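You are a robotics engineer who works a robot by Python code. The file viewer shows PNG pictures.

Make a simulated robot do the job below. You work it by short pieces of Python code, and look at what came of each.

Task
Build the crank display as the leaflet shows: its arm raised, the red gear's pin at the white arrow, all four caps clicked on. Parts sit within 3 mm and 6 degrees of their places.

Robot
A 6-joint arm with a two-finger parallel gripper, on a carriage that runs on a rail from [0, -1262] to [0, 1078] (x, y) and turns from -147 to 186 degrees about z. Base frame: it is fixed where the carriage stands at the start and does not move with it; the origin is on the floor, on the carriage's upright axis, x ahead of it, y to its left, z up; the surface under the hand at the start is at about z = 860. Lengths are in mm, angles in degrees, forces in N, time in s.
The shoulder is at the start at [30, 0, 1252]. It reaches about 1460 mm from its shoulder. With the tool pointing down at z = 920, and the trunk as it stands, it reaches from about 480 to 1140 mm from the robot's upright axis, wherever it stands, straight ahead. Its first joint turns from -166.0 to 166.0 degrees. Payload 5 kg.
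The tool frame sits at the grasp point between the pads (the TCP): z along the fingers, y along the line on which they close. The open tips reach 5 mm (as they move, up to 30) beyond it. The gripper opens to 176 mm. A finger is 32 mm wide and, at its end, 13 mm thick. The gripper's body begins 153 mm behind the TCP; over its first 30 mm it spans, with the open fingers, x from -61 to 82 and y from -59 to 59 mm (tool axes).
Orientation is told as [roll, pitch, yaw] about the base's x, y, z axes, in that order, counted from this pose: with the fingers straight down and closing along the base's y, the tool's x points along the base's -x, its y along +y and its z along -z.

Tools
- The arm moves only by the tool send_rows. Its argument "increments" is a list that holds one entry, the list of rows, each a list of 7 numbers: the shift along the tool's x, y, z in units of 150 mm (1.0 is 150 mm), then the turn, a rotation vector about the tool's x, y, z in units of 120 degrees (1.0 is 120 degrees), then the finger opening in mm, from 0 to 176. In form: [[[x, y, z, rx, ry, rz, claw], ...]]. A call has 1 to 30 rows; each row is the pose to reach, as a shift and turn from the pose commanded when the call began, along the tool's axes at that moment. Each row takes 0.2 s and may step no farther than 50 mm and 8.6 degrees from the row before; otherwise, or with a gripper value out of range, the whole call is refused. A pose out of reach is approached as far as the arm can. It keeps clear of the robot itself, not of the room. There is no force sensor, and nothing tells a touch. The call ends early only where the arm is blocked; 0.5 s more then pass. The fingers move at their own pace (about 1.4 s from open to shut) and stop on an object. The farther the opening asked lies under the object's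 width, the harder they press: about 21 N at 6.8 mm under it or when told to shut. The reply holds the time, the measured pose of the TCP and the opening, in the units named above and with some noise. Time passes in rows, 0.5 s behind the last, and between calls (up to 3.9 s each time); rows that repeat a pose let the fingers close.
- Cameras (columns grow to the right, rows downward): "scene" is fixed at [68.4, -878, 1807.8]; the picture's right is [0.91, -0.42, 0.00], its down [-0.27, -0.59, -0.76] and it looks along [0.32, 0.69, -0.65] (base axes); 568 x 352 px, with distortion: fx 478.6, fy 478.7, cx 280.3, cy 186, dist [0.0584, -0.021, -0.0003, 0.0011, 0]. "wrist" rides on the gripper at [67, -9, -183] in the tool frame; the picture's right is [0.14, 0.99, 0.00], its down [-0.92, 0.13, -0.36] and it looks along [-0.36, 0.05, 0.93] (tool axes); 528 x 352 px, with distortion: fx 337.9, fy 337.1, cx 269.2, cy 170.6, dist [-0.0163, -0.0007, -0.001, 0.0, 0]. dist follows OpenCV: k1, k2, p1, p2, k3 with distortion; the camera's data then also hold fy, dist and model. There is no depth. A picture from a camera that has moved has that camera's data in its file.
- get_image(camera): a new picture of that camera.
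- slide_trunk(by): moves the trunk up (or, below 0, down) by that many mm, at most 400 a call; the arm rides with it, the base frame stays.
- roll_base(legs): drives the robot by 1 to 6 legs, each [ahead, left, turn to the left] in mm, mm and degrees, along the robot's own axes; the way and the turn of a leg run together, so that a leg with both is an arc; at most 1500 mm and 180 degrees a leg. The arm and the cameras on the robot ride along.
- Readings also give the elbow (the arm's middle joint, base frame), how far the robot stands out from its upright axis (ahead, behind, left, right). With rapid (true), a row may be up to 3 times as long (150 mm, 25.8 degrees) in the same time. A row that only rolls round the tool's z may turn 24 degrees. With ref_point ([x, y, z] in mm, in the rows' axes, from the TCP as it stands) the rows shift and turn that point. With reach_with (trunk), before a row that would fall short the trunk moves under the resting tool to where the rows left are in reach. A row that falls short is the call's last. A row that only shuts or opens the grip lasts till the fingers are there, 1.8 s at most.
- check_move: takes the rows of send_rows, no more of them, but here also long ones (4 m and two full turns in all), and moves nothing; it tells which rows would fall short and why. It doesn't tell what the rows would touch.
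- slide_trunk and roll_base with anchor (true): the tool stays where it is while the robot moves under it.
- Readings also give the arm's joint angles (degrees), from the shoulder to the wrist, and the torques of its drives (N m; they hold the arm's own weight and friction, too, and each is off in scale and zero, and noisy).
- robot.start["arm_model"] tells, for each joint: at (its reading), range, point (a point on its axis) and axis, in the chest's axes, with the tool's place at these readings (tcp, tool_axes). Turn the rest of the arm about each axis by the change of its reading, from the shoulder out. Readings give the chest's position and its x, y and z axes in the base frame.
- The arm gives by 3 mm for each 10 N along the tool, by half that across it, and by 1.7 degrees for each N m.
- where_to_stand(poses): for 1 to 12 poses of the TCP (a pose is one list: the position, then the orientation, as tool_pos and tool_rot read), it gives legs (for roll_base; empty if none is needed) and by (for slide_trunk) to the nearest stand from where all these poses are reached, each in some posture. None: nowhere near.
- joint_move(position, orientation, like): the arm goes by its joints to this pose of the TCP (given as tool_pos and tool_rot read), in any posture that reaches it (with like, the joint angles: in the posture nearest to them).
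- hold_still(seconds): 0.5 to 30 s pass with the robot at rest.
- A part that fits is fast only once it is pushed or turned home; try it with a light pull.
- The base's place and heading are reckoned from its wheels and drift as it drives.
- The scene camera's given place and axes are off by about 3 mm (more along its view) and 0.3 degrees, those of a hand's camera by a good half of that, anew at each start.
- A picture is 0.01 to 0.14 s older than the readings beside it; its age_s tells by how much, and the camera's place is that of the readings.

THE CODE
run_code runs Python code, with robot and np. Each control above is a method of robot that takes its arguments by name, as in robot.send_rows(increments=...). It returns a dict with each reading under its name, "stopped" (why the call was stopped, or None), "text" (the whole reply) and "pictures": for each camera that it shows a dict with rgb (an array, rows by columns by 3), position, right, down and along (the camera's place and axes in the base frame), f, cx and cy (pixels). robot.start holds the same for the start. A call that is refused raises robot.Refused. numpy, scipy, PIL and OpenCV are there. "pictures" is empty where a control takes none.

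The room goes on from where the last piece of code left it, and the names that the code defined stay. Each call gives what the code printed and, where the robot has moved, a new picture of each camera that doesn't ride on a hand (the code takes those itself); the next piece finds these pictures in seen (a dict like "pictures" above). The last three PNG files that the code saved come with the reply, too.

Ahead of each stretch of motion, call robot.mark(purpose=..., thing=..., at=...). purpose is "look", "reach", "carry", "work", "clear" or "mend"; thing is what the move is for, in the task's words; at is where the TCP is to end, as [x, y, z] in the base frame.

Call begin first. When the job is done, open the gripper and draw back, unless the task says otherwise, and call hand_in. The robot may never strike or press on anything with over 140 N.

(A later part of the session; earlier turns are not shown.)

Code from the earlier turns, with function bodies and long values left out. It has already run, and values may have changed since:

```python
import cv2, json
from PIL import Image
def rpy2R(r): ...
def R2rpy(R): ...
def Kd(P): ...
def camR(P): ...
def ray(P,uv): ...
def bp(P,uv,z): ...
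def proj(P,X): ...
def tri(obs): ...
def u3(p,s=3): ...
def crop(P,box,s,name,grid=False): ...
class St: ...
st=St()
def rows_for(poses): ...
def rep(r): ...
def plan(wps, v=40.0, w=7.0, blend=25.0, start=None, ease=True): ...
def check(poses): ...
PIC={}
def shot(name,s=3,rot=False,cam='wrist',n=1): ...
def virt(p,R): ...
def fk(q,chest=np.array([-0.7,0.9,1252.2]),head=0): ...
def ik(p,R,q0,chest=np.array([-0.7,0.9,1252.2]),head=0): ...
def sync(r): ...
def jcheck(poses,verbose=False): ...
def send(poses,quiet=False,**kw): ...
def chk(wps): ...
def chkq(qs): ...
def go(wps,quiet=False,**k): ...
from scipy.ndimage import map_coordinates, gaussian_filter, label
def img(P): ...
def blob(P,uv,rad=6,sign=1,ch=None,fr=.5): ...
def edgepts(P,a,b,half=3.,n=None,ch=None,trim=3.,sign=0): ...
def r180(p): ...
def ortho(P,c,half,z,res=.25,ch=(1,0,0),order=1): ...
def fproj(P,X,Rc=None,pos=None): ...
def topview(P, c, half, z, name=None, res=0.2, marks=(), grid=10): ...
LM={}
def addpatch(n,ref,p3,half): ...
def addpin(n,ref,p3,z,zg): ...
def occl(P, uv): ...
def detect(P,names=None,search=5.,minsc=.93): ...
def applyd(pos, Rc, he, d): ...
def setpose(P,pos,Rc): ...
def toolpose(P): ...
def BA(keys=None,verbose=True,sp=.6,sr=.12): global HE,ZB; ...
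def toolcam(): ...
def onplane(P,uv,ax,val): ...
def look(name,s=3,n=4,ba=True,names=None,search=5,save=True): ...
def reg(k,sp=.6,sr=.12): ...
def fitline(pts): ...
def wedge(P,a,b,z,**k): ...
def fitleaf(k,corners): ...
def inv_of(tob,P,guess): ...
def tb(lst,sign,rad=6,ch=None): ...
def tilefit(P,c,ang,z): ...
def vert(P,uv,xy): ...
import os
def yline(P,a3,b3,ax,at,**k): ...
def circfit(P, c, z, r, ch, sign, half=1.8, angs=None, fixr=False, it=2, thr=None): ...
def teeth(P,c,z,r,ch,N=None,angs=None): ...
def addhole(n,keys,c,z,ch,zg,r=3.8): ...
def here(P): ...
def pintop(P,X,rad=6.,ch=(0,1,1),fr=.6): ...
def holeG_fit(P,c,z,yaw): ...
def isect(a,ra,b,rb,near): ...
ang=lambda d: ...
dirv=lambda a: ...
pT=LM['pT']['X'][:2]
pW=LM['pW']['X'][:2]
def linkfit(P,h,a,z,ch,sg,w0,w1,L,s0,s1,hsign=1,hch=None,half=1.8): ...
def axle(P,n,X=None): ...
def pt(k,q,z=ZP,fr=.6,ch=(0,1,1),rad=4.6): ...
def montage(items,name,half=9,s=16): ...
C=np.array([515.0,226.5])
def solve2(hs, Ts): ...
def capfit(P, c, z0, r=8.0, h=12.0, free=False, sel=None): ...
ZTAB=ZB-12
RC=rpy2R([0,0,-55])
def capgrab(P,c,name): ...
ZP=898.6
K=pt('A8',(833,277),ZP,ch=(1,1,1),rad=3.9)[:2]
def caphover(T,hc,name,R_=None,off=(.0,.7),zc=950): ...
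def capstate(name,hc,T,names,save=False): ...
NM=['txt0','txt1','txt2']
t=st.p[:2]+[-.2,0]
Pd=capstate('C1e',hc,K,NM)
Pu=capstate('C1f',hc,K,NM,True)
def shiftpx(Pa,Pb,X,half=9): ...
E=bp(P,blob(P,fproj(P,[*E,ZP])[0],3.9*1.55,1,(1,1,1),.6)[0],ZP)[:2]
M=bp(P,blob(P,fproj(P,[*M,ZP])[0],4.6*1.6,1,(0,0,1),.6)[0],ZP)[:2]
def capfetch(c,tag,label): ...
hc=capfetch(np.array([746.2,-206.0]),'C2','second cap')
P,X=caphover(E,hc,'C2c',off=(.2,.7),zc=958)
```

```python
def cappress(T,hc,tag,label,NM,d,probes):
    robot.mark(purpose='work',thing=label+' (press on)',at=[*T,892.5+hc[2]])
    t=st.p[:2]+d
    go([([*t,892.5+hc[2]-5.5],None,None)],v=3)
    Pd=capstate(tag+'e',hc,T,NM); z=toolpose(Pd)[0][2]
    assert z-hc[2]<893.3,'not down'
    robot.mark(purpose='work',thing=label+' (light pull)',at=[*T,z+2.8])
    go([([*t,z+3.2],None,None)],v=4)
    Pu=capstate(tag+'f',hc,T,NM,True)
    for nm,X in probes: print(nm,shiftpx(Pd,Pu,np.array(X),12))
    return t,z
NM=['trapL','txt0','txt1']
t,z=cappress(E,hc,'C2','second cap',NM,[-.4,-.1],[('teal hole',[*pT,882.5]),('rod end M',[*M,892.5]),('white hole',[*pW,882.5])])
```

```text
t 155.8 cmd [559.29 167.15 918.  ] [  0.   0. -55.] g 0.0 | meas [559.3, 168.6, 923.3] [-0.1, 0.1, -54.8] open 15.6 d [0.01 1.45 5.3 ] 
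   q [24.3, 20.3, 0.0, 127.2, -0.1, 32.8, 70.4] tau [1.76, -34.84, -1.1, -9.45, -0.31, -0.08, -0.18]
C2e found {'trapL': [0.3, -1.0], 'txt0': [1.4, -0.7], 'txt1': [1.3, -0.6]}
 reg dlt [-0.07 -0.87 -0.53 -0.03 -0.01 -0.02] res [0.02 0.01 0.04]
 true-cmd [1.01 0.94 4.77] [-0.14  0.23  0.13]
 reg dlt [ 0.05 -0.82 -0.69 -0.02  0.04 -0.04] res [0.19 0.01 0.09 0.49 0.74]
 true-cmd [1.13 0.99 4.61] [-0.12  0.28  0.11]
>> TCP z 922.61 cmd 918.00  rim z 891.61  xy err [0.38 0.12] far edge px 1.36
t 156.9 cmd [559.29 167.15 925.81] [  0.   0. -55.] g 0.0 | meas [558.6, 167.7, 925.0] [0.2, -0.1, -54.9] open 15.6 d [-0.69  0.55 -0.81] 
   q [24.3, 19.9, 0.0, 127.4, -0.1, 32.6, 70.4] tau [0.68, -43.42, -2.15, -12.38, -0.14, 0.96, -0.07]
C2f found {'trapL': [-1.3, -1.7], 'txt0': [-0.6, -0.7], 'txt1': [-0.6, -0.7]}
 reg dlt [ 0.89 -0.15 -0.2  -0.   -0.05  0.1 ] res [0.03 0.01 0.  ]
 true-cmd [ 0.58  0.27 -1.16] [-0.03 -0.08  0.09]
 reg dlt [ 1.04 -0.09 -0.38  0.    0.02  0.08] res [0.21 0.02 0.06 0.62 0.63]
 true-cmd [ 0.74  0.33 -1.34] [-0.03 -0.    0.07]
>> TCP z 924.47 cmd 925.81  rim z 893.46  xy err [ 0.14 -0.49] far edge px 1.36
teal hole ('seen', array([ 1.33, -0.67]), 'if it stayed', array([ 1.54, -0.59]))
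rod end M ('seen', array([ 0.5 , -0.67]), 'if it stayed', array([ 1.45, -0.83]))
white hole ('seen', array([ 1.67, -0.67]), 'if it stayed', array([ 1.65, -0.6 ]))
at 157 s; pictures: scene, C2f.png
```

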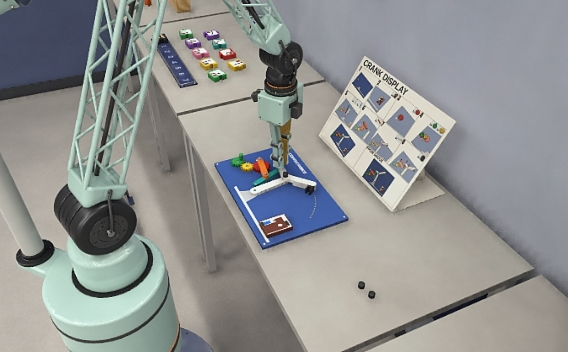

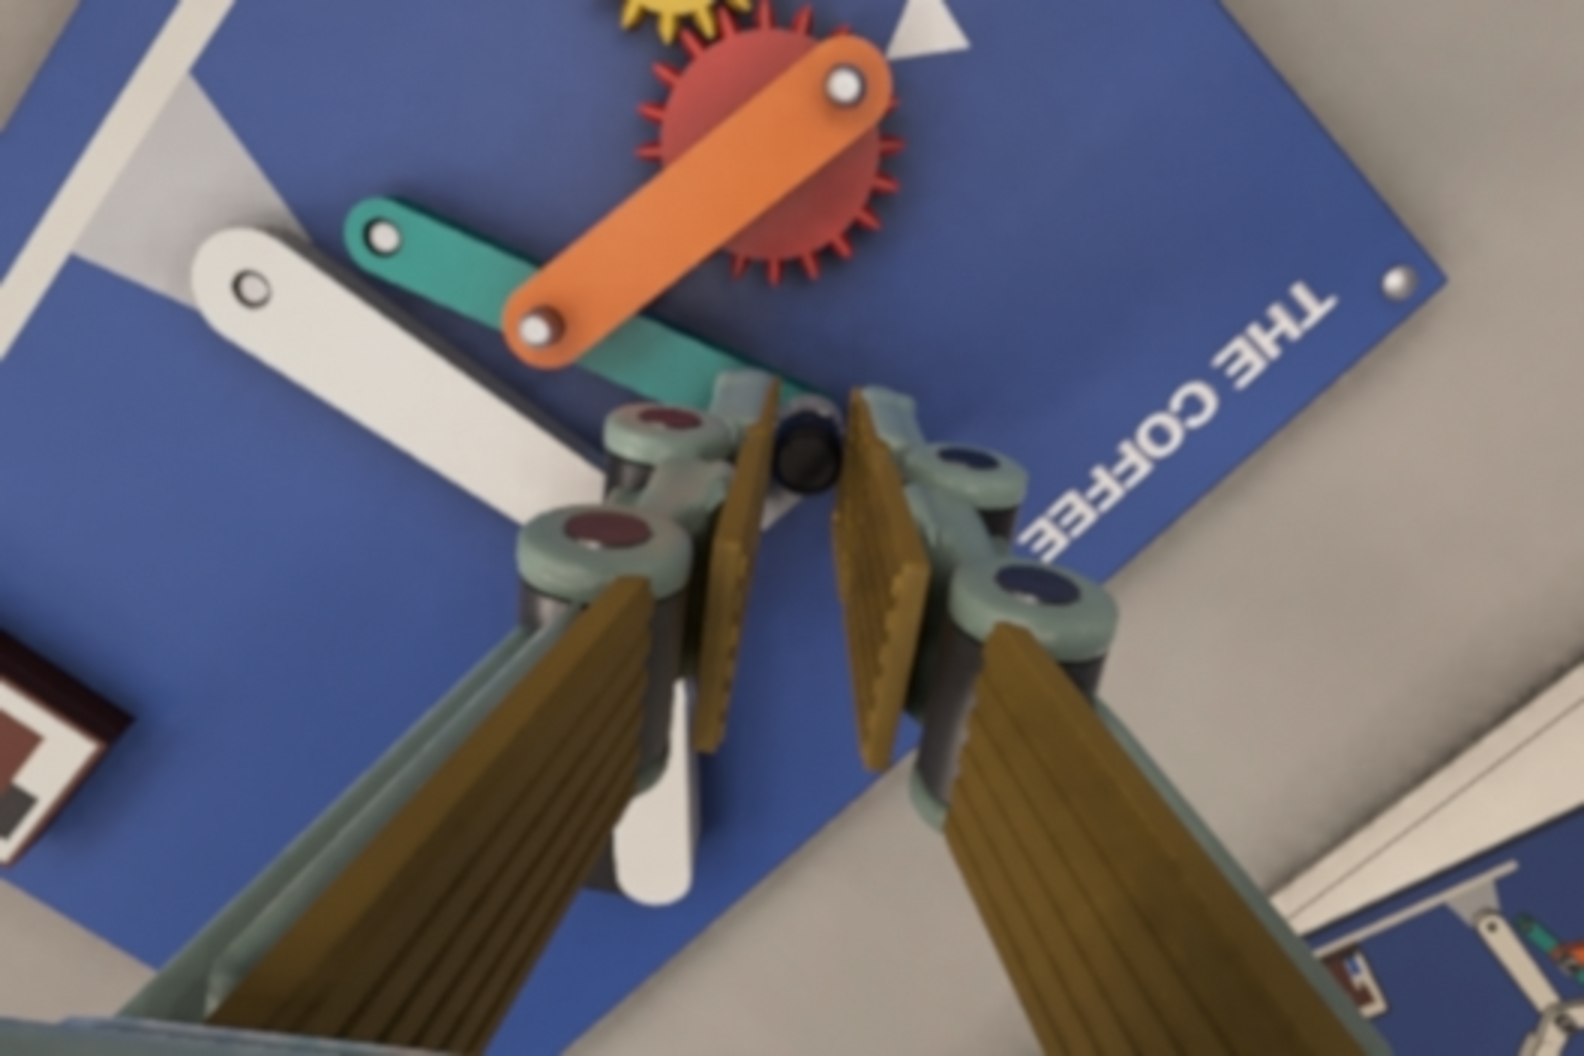

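```python
Pd,Pu=PIC['C2e'],PIC['C2f']
def edge1(P,X,dirxy,ch=(1,1,1),L=4,w=2.5):
    a=fproj(P,X)[0]; b=fproj(P,np.array(X)+[*dirxy,0])[0]; u=(b-a)/np.linalg.norm(b-a); return a,u
def prof(P,a,u,ch,L=5,w=2):
    g=np.arange(-L,L+.01,.1); n=np.array([-u[1],u[0]]); A=np.mean([map_coordinates(img(P)@np.array(ch,float),[a[1]+g*u[1]+k*n[1],a[0]+g*u[0]+k*n[0]],order=3) for k in np.linspace(-w,w,5)],0)
    D=np.abs(np.gradient(A)); ww=np.clip(D-.6*D.max(),0,None); return (ww*g).sum()/ww.sum()
for nm,X,dv,ch in (('tail end',[*(E+8.5*dirv(125)),892.5],dirv(125),(1,0,0)),('tail side',[*(E+9*dirv(-8)+12*dirv(-98)),892.5],dirv(-8),(1,0,0)),('teal +y edge',[*(pT+78*dirv(18)+8*dirv(108)),882.5],dirv(108),(0,1,-1)),('teal -y edge',[*(pT+66*dirv(18)-8*dirv(108)),882.5],dirv(-72),(0,1,-1))):
    a,u=edge1(Pd,X,dv); print(nm,'seen %.2f'%(prof(Pu,a,u,ch,3)-prof(Pd,a,u,ch,3)),'if it stayed %.2f'%((fproj(Pu,X)[0]-a)@u),'if only dragged sideways %.2f'%((fproj(Pu,np.array(X)+[-.24,-.6,0])[0]-a)@u))
O=[np.array(Image.fromarray(P_['rgb']).crop((200,105,300,185)).resize((800,640),Image.BICUBIC)) for P_ in (PIC['C2c'],Pd,Pu)]
D=np.clip(128+3*(O[2].astype(int)-O[1]),0,255).astype(np.uint8)
Image.fromarray(np.vstack([np.hstack(O[:2]),np.hstack([O[2],D])])).save('a.png')
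```

```text
tail end seen -0.12 if it stayed 1.28 if only dragged sideways 0.74
tail side seen -0.17 if it stayed -0.41 if only dragged sideways -0.69
teal +y edge seen 0.38 if it stayed 1.30 if only dragged sideways 0.58
teal -y edge seen -0.27 if it stayed -1.38 if only dragged sideways -0.69
at 157 s; pictures: a.png
```

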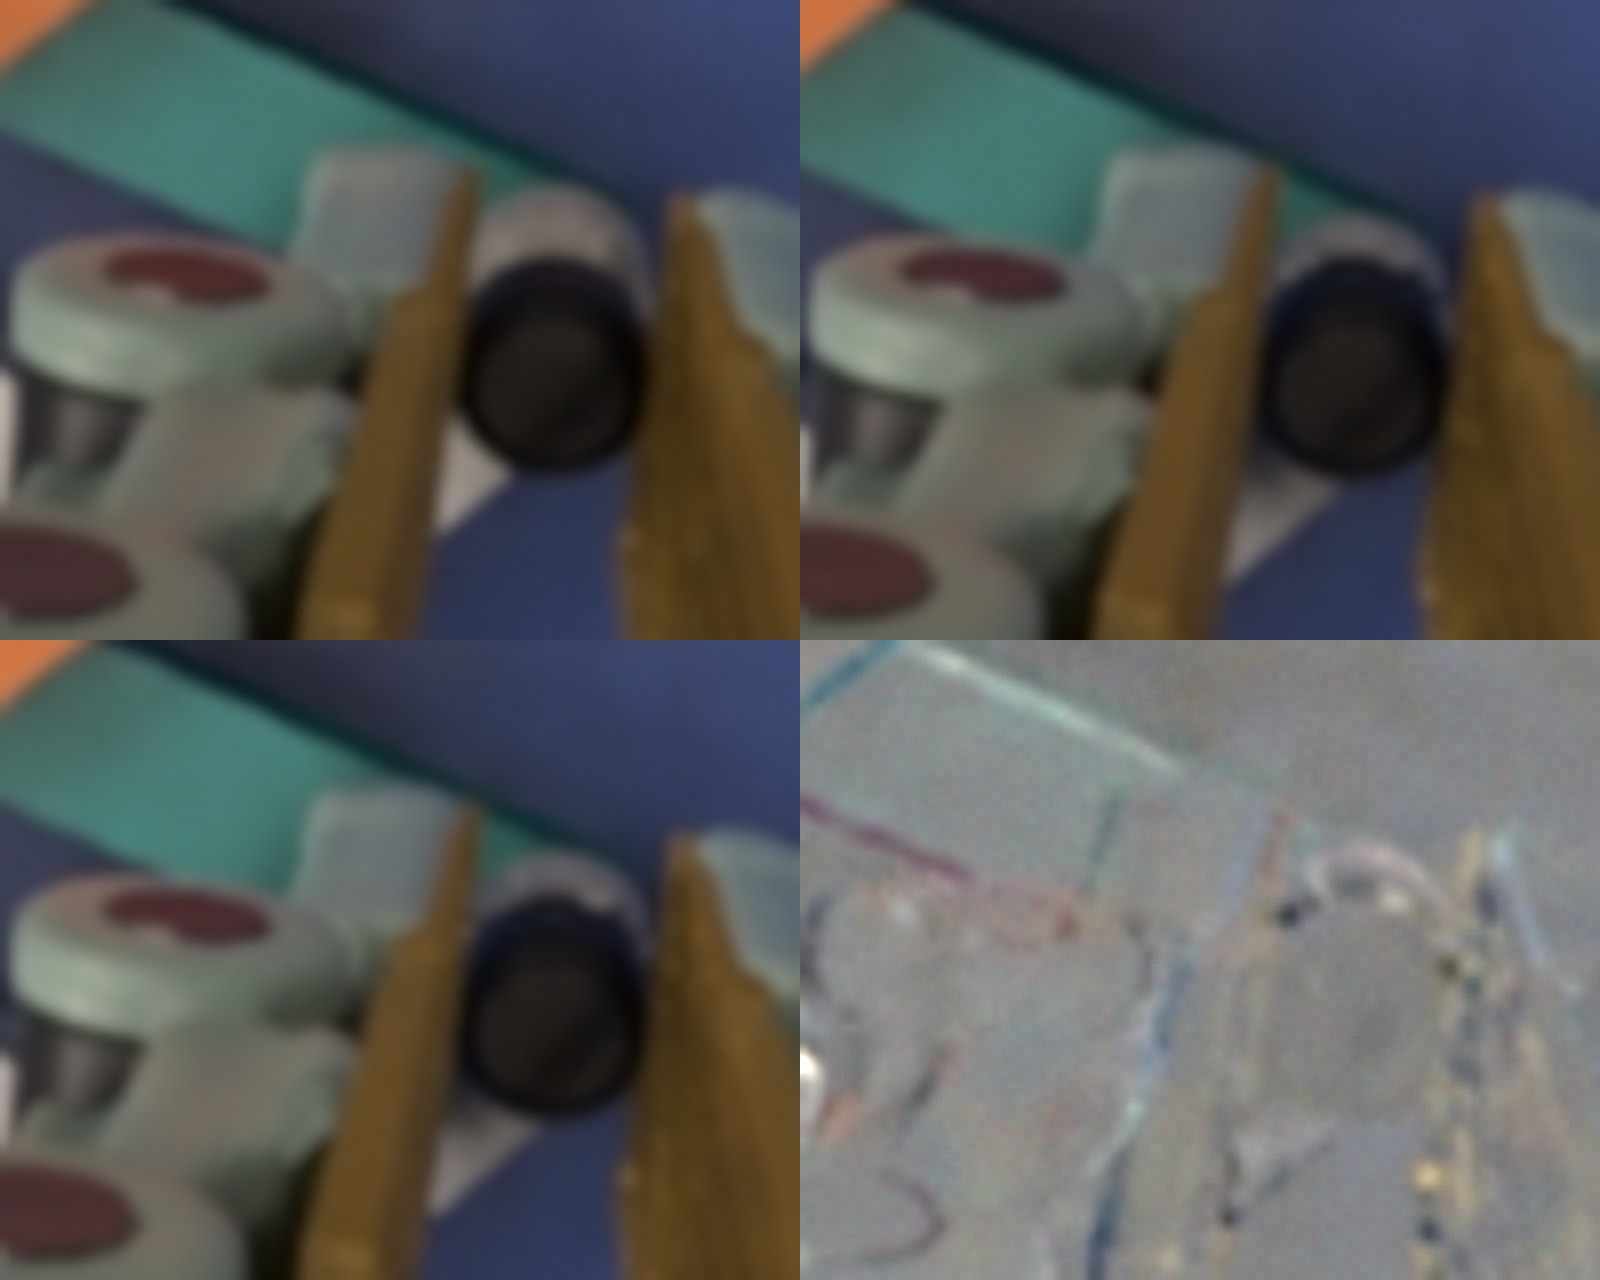

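```python
def caprelease(T,t,z,hc,tag,label,NM):
    robot.mark(purpose='work',thing=label+' (set back down)',at=[*T,z])
    send(plan([([*t,z-.5],None,None)],v=3),quiet=True)
    robot.mark(purpose='clear',thing=label,at=[*T,950])
    send([(st.p,st.R,27.)],quiet=True)
    return capstate(tag+'g',hc,T,NM,True)
P=caprelease(E,t,z,hc,'C2','second cap',NM)
def pinnow(P,X,ch=(0,0,1),rad=4.6): 
    X=np.r_[X[:2],ZP]; return bp(P,blob(P,fproj(P,X)[0],rad*P['f']/np.linalg.norm(X-P['position']),1,ch,.6)[0],ZP)[:2]
print('M',pinnow(PIC['C2c'],M),pinnow(P,M),'C',pinnow(PIC['C2c'],C),pinnow(P,C))
M=pinnow(P,M)+np.array([501.39,149.87])-pinnow(PIC['C2c'],M); C=pinnow(P,C); print(M,C)
hc=capfetch(np.array([557.1,-303.5]),'C3','third cap')
robot.mark(purpose='carry',thing='third cap',at=[*M,924])
P,X=caphover(M,hc,'C3c',off=(.2,.7),zc=958)
```

```text
C2g found {'trapL': [-0.2, 0.4], 'txt0': [-1.3, 0.6], 'txt1': [-1.2, 0.4]}
 reg dlt [0.15 0.66 0.54 0.03 0.   0.07] res [0.02 0.03 0.01]
 true-cmd [-0.1   0.87 -0.79] [-0.17 -0.    0.09]
 reg dlt [0.33 0.71 0.35 0.04 0.09 0.06] res [0.22 0.04 0.05 0.49 0.71]
 true-cmd [ 0.09  0.93 -0.98] [-0.16  0.08  0.07]
>> TCP z 921.13 cmd 922.11  rim z 890.13  xy err [-0.56  0.04] far edge px 3.04
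M [501.12 149.66] [501.   149.67] C [514.71 226.41] [515.01 226.47]
[501.27 149.88] [515.01 226.47]
t 162.4 cmd [ 557.1 -303.5  918. ] [  0.   0. -55.] g 30 | meas [556.2, -304.5, 918.0] [-0.1, 0.1, -55.0] open 29.9 d [-0.9 -1.   0. ] 
   q [70.9, 24.7, 0.0, 119.4, 0.0, 36.0, 23.8] tau [0.82, -47.98, -1.23, -15.16, -0.08, -0.01, -0.08]
C3a found {}
 true-cmd [-0.16 -0.17  0.42] [0.03 0.07 0.07]
(array([ 556.35, -303.71,    7.75,   12.36]), 0.08) [ 556.94 -303.67  918.42]
t 164.4 cmd [ 556.56 -303.61  892.2 ] [  0.   0. -55.] g 0.0 | meas [557.3, -303.1, 892.9] [-0.2, 0.1, -55.0] open 16.1 d [0.74 0.51 0.7 ] 
   q [70.8, 26.5, 0.0, 120.4, -0.3, 33.2, 24.1] tau [1.84, -48.32, -1.84, -13.1, -0.12, -0.13, -0.11]
C3b found {}
 true-cmd [ 0.67 -0.49 -0.69] [-0.14  0.26  0.08]
cap in hand [-0.04  0.16 31.05] 0.46 opening 16.1
t 168.9 cmd [500.91 149.12 933.27] [  0.   0. -55.] g 0.0 | meas [501.5, 150.7, 933.9] [-0.1, 0.1, -55.0] open 16.1 d [0.59 1.58 0.63] 
   q [24.6, 15.5, 0.0, 133.8, 0.1, 30.8, 70.0] tau [1.27, -35.01, -1.27, -13.55, -0.29, 0.02, -0.1]
C3c found {'barL': [0.5, 1.4], 'trapL': [0.5, 1.2], 'txt0': [0.0, 1.3], 'txt1': [0.1, 1.2], 'txt2': [0.1, 1.1], 'd1': [0.0, 1.0], 'd2': [0.0, 0.8], 'd4': [0.0, 0.8], 'd6': [-0.0, 1.0], 'd8': [-0.0, 0.8]}
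 reg dlt [-0.61  0.49 -0.05  0.03  0.08  0.05] res [0.08 0.05 0.04 0.04 0.02 0.07 0.11 0.05 0.14 0.08]
 true-cmd [ 0.51  0.78 -0.14] [-0.01  0.14  0.08]
cap rim at [501.5  149.96 901.95] err [0.23 0.07]
at 169 s; pictures: scene, C2g.png, C3c.png
```

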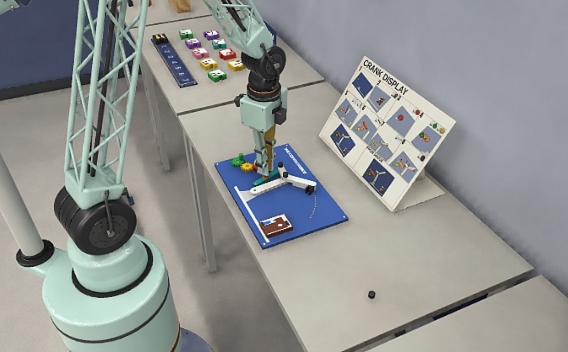

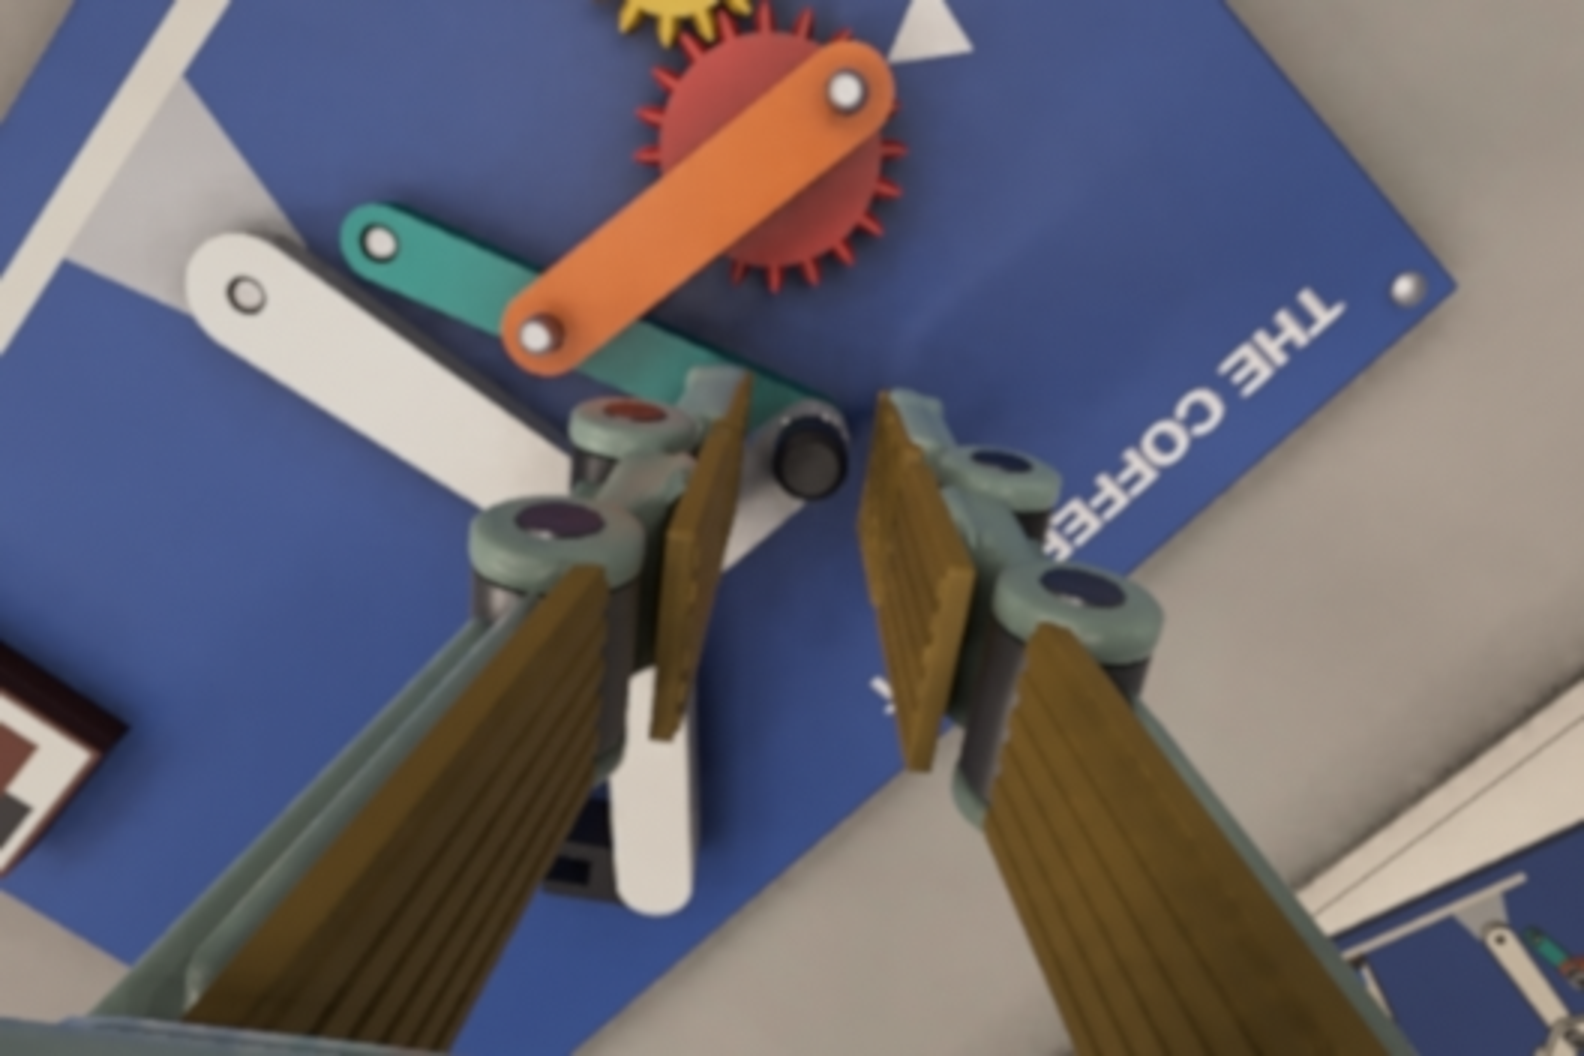

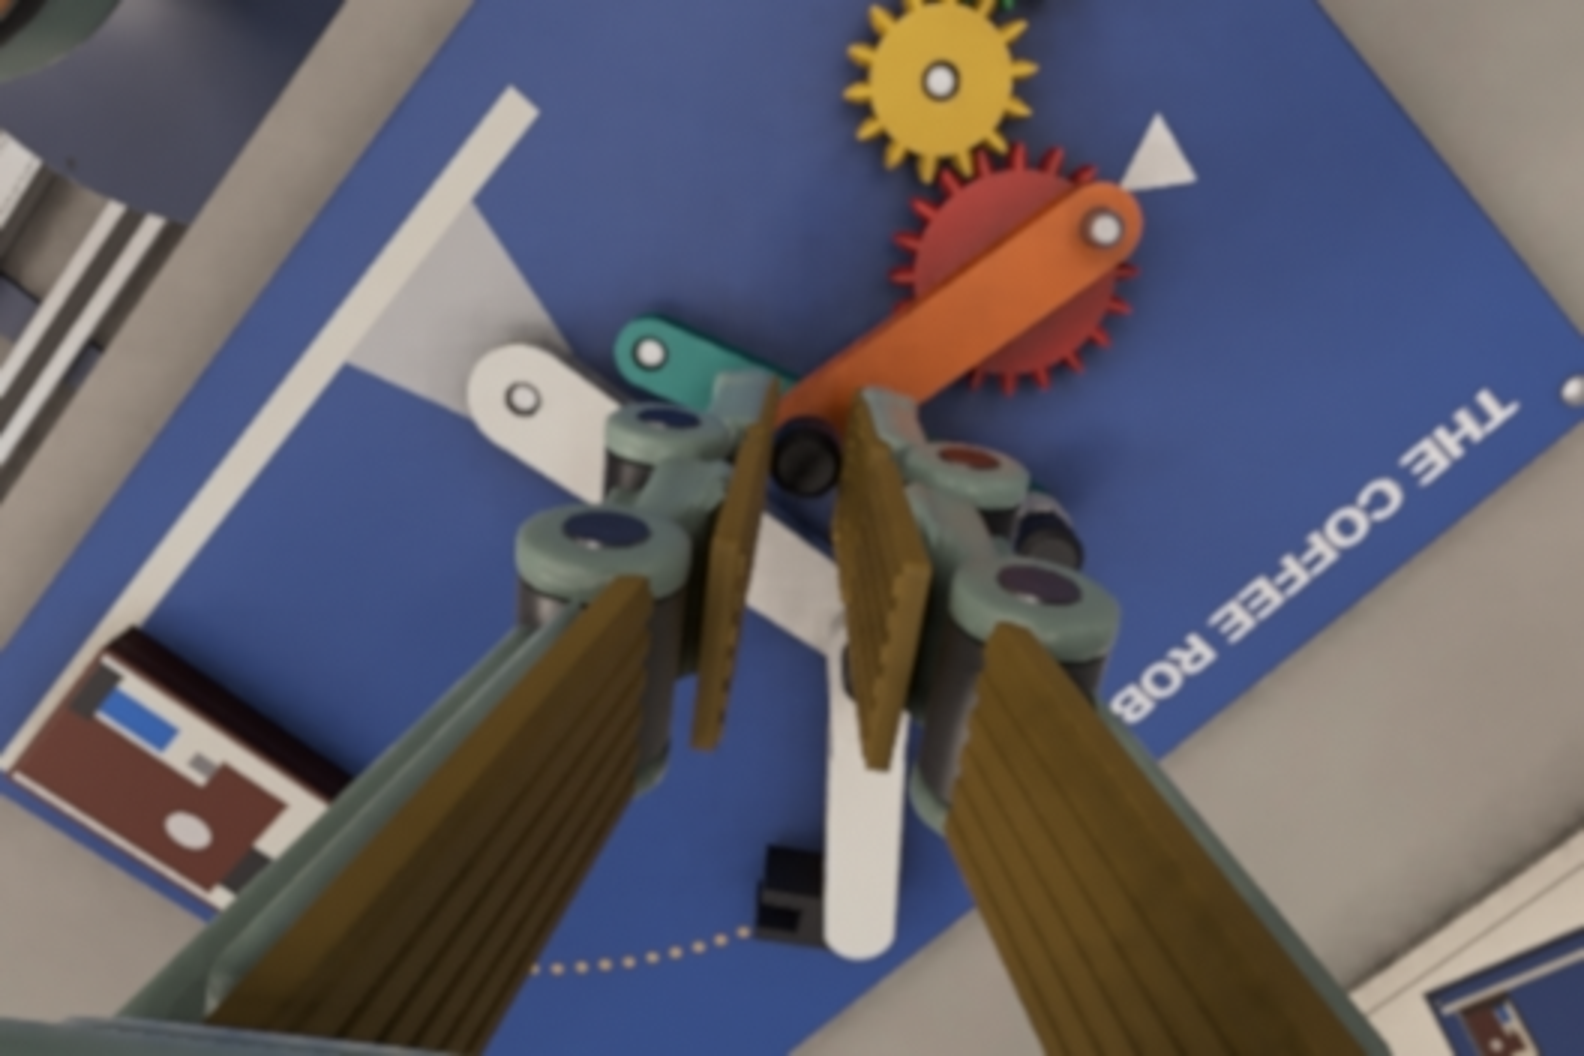

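```python
NM=['barL','trapL','txt0','txt1','txt2','d2','d4','d6','d8']
t,z=cappress(M,hc,'C3','third cap',NM,[-.55,-.1],[('teal hole',[*pT,882.5]),('rod end C',[*C,892.5]),('white hole',[*pW,882.5])])
def pullcheck(tag,T,edges):
    Pd,Pu=PIC[tag+'e'],PIC[tag+'f']; d=toolpose(Pu)[0]-toolpose(Pd)[0]; print('hand moved',d)
    for nm,X,dv,ch in edges:
        a,u=edge1(Pd,X,dv); print(nm,'seen %.2f'%(prof(Pu,a,u,ch,3)-prof(Pd,a,u,ch,3)),'if it stayed %.2f'%((fproj(Pu,X)[0]-a)@u),'if only dragged sideways %.2f'%((fproj(Pu,np.array(X)+[d[0],d[1],0])[0]-a)@u))
    O=[np.array(Image.fromarray(P_['rgb']).crop((190,85,320,185)).resize((780,600),Image.BICUBIC)) for P_ in (Pd,Pu)]
    Image.fromarray(np.hstack([O[1],np.clip(128+3*(O[1].astype(int)-O[0]),0,255).astype(np.uint8)])).save('a.png')
pullcheck('C3',M,[('rod -x edge',[*(M+12*dirv(80)+9*dirv(170)),892.5],dirv(170),(1,0,0)),('rod -x edge 2',[*(M+24*dirv(80)+9*dirv(170)),892.5],dirv(170),(1,0,0)),('teal +y edge',[*(pT+14*dirv(18)+8*dirv(108)),882.5],dirv(108),(0,1,-1)),('teal end',[*(pT+8*dirv(170)),882.5],dirv(170),(0,1,-1))])
```

```text
t 170.6 cmd [500.36 149.02 918.17] [  0.   0. -55.] g 0.0 | meas [500.8, 148.8, 922.9] [-0.1, 0.0, -55.0] open 16.1 d [ 0.44 -0.22  4.73] 
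   q [24.5, 16.4, 0.0, 134.3, 0.0, 29.4, 70.2] tau [1.49, -29.69, -1.16, -8.73, -0.27, 0.37, -0.11]
C3e found {'barL': [1.4, 0.4], 'trapL': [1.4, 0.3], 'txt0': [0.5, 0.2], 'txt1': [0.7, 0.1], 'txt2': [0.7, 0.1], 'd2': [0.7, 0.1], 'd4': [0.7, 0.0], 'd6': [0.8, 0.0], 'd8': [0.7, 0.0]}
 reg dlt [-0.64 -0.37  0.36  0.05  0.04  0.02] res [0.04 0.04 0.03 0.05 0.05 0.05 0.03 0.01 0.05]
 true-cmd [1.01 0.67 4.95] [-0.05  0.2   0.03]
 reg dlt [-0.7  -0.33  0.3   0.04 -0.    0.02] res [0.07 0.1  0.03 0.09 0.08 0.05 0.04 0.01 0.05 0.39 0.48 0.35]
 true-cmd [0.95 0.7  4.89] [-0.06  0.16  0.03]
>> TCP z 923.06 cmd 918.17  rim z 891.89  xy err [ 0.12 -0.13] far edge px 1.63
t 172.0 cmd [500.36 149.02 926.26] [  0.   0. -55.] g 0.0 | meas [500.7, 149.3, 926.9] [-0.1, 0.1, -55.0] open 16.1 d [0.34 0.28 0.64] 
   q [24.5, 16.2, 0.0, 134.2, 0.1, 29.8, 70.1] tau [0.79, -36.68, -1.37, -12.09, -0.28, 0.35, -0.14]
C3f found {'barL': [0.0, 1.2], 'trapL': [0.1, 1.0], 'txt0': [-0.1, 0.4], 'txt1': [-0.0, 0.4], 'txt2': [-0.0, 0.4], 'd2': [0.2, 0.4], 'd4': [0.3, 0.3], 'd6': [0.3, 0.3], 'd8': [0.3, 0.4]}
 reg dlt [-0.35  0.44  0.15 -0.03  0.03 -0.08] res [0.09 0.05 0.04 0.06 0.04 0.04 0.03 0.06 0.03]
 true-cmd [ 0.74  0.81 -0.73] [-0.04  0.18  0.08]
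 reg dlt [-0.38  0.48  0.12 -0.04  0.01 -0.08] res [0.06 0.07 0.08 0.09 0.06 0.04 0.04 0.07 0.05 0.51 0.52 0.33]
 true-cmd [ 0.7   0.85 -0.76] [-0.05  0.16  0.08]
>> TCP z 925.50 cmd 926.26  rim z 894.32  xy err [-0.13  0.03] far edge px 1.63
teal hole ('seen', array([ 0.67, -0.17]), 'if it stayed', array([ 0.7 , -0.41]))
rod end C ('seen', array([-1.33,  0.  ]), 'if it stayed', array([-0.98,  0.16]))
white hole ('seen', array([ 1.33, -0.33]), 'if it stayed', array([ 1.12, -0.6 ]))
hand moved [-0.25  0.15  2.44]
rod -x edge seen 0.02 if it stayed 0.32 if only dragged sideways 0.73
rod -x edge 2 seen -0.63 if it stayed 0.32 if only dragged sideways 0.73
teal +y edge seen -0.35 if it stayed 0.53 if only dragged sideways 0.85
teal end seen -0.15 if it stayed -0.26 if only dragged sideways 0.15
at 172 s; pictures: scene, C3f.png, a.png
```

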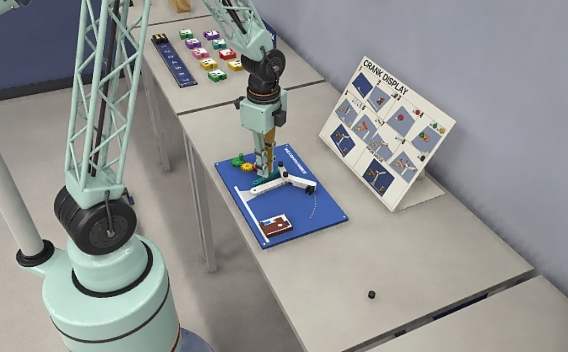

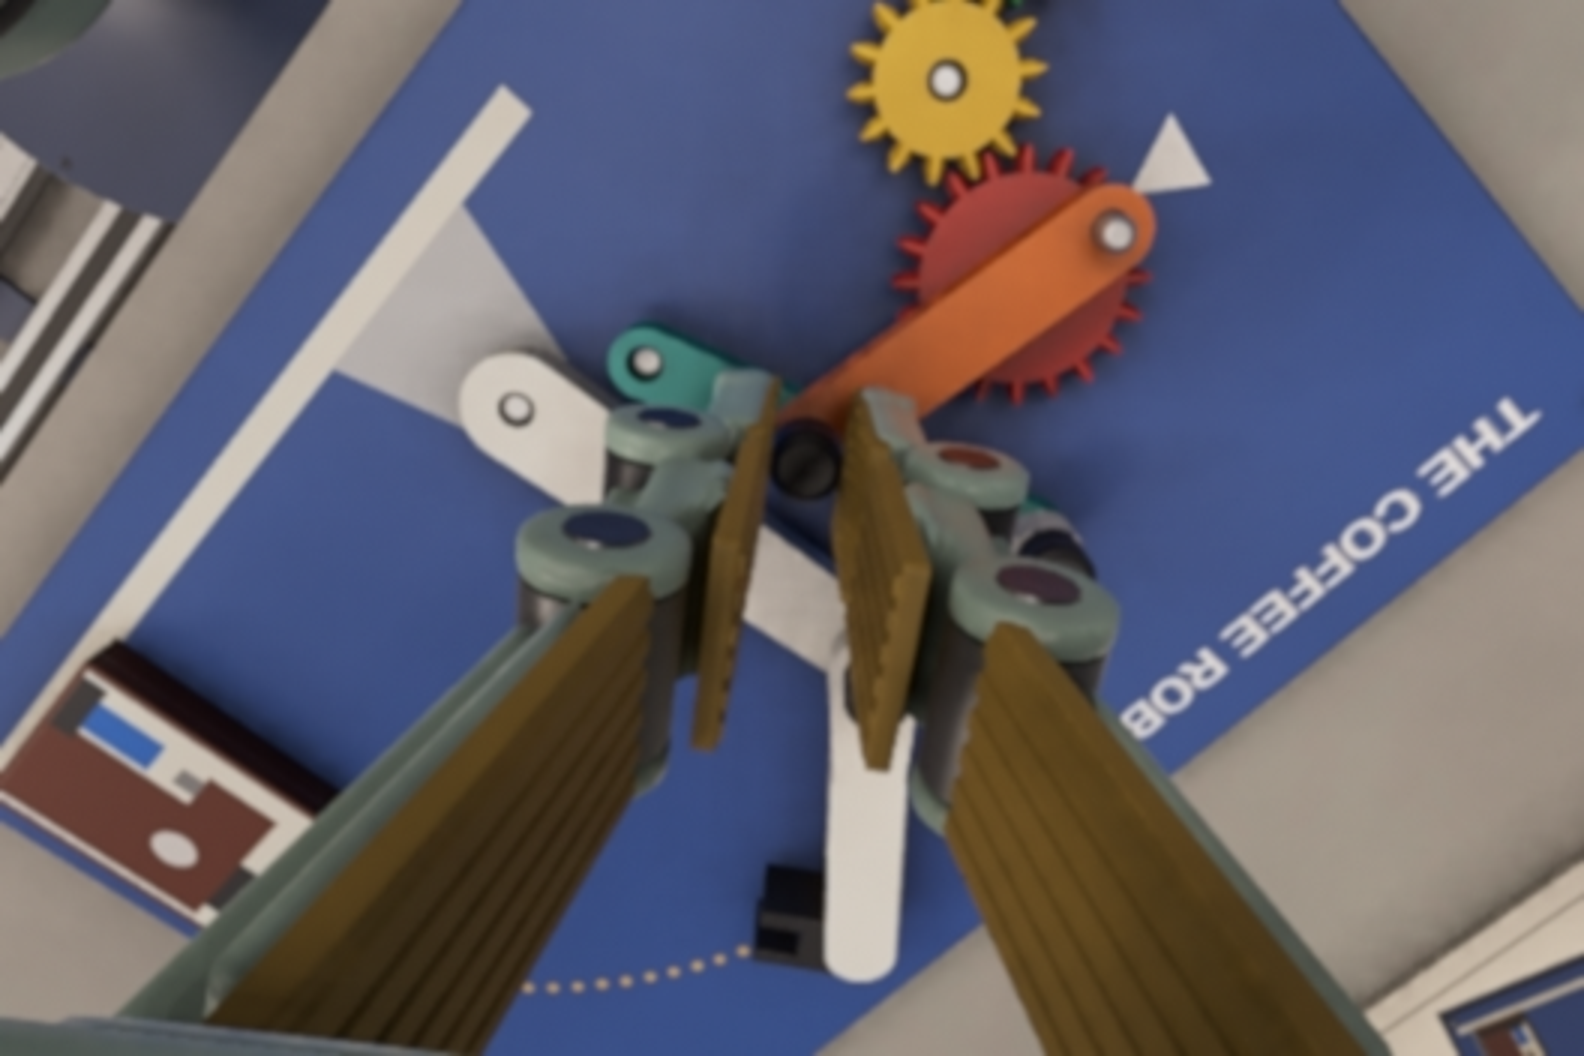

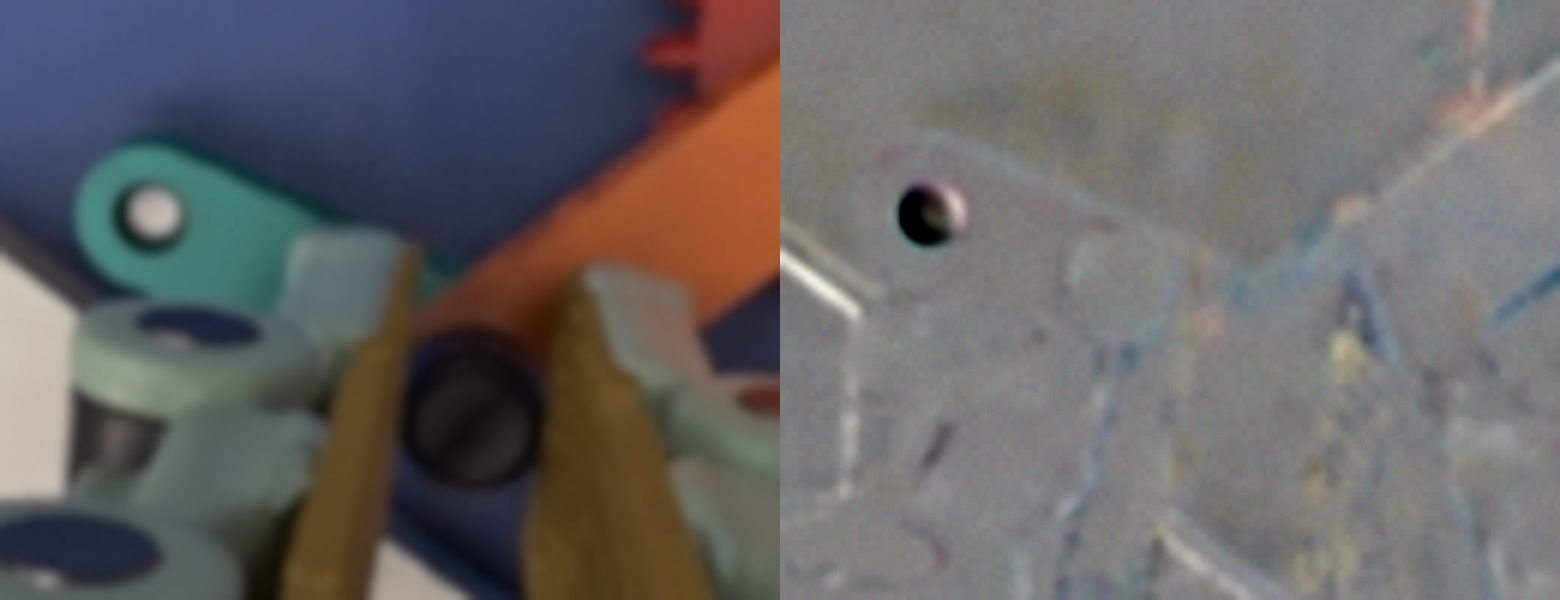

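```python
P=caprelease(M,t,z,hc,'C3','third cap',NM)
print('C',pinnow(PIC['C3c'],C),pinnow(P,C)); C=C+pinnow(P,C)-pinnow(PIC['C3c'],C); print(C)
hc=capfetch(np.array([564.2,-337.3]),'C4','fourth cap')
robot.mark(purpose='carry',thing='fourth cap',at=[*C,924])
P,X=caphover(C,hc,'C4c',off=(.4,.75),zc=962)
```

```text
C3g found {'barL': [1.3, 0.5], 'trapL': [1.3, 0.4], 'txt0': [2.2, 0.3], 'txt1': [2.1, 0.4], 'txt2': [1.9, 0.6], 'd2': [1.4, 0.9], 'd4': [1.3, 1.0], 'd6': [1.2, 1.0], 'd8': [1.2, 1.0]}
 reg dlt [-0.81 -0.62 -0.69  0.02  0.09 -0.07] res [0.08 0.03 0.02 0.08 0.02 0.07 0.02 0.08 0.07]
 true-cmd [ 0.01  0.45 -0.58] [-0.12  0.16  0.13]
 reg dlt [-0.86 -0.58 -0.75  0.01  0.06 -0.07] res [0.06 0.12 0.06 0.11 0.05 0.07 0.03 0.09 0.07 0.41 0.51 0.38]
 true-cmd [-0.05  0.49 -0.64] [-0.13  0.12  0.13]
>> TCP z 921.92 cmd 922.56  rim z 890.75  xy err [-0.86 -0.39] far edge px 1.99
C [514.93 226.48] [515.1  226.62]
[515.19 226.61]
t 177.5 cmd [ 564.2 -337.3  918. ] [  0.   0. -55.] g 30 | meas [563.6, -337.7, 917.0] [0.0, 0.2, -54.9] open 29.9 d [-0.6 -0.4 -1. ] 
   q [73.2, 26.2, 0.0, 116.4, 0.0, 37.6, 21.5] tau [0.12, -50.67, -1.09, -15.07, -0.09, -0.03, -0.21]
C4a found {}
 true-cmd [ 0.16  0.71 -1.73] [0.09 0.18 0.16]
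(array([ 563.45, -336.27,    7.69,   12.29]), 0.07) [ 564.36 -336.59  916.27]
t 179.5 cmd [ 563.35 -337.04  892.2 ] [  0.   0. -55.] g 0.0 | meas [563.0, -337.5, 890.7] [-0.2, 0.2, -54.9] open 16.1 d [-0.35 -0.46 -1.5 ] 
   q [73.1, 28.0, 0.0, 117.4, -0.1, 34.8, 21.6] tau [1.57, -50.7, -1.74, -14.59, -0.17, 0.02, -0.14]
C4b found {}
 true-cmd [0.24 0.42 0.32] [-0.02  0.24  0.19]
cap in hand [-0.66  0.14 32.05] 0.5 opening 16.1
t 184.7 cmd [514.29 226.32 933.78] [  0.   0. -55.] g 0.0 | meas [513.6, 226.6, 933.5] [-0.2, 0.2, -54.9] open 16.1 d [-0.69  0.28 -0.28] 
   q [17.0, 17.9, 0.0, 129.6, 0.4, 32.7, 77.3] tau [1.12, -39.21, -2.02, -13.26, -0.17, 0.01, 0.03]
C4c found {'barL': [-1.3, -0.1], 'trapL': [-1.4, -0.1], 'txt0': [-0.4, 0.1], 'txt3': [-0.6, 0.5]}
 reg dlt [ 0.55  0.17 -0.69  0.06  0.    0.01] res [0.02 0.02 0.05 0.06]
 true-cmd [-0.52  0.25 -1.15] [0.07 0.22 0.14]
cap rim at [514.14 226.14 900.95] err [-1.04 -0.46]
at 185 s; pictures: scene, C3g.png, C4c.png
```

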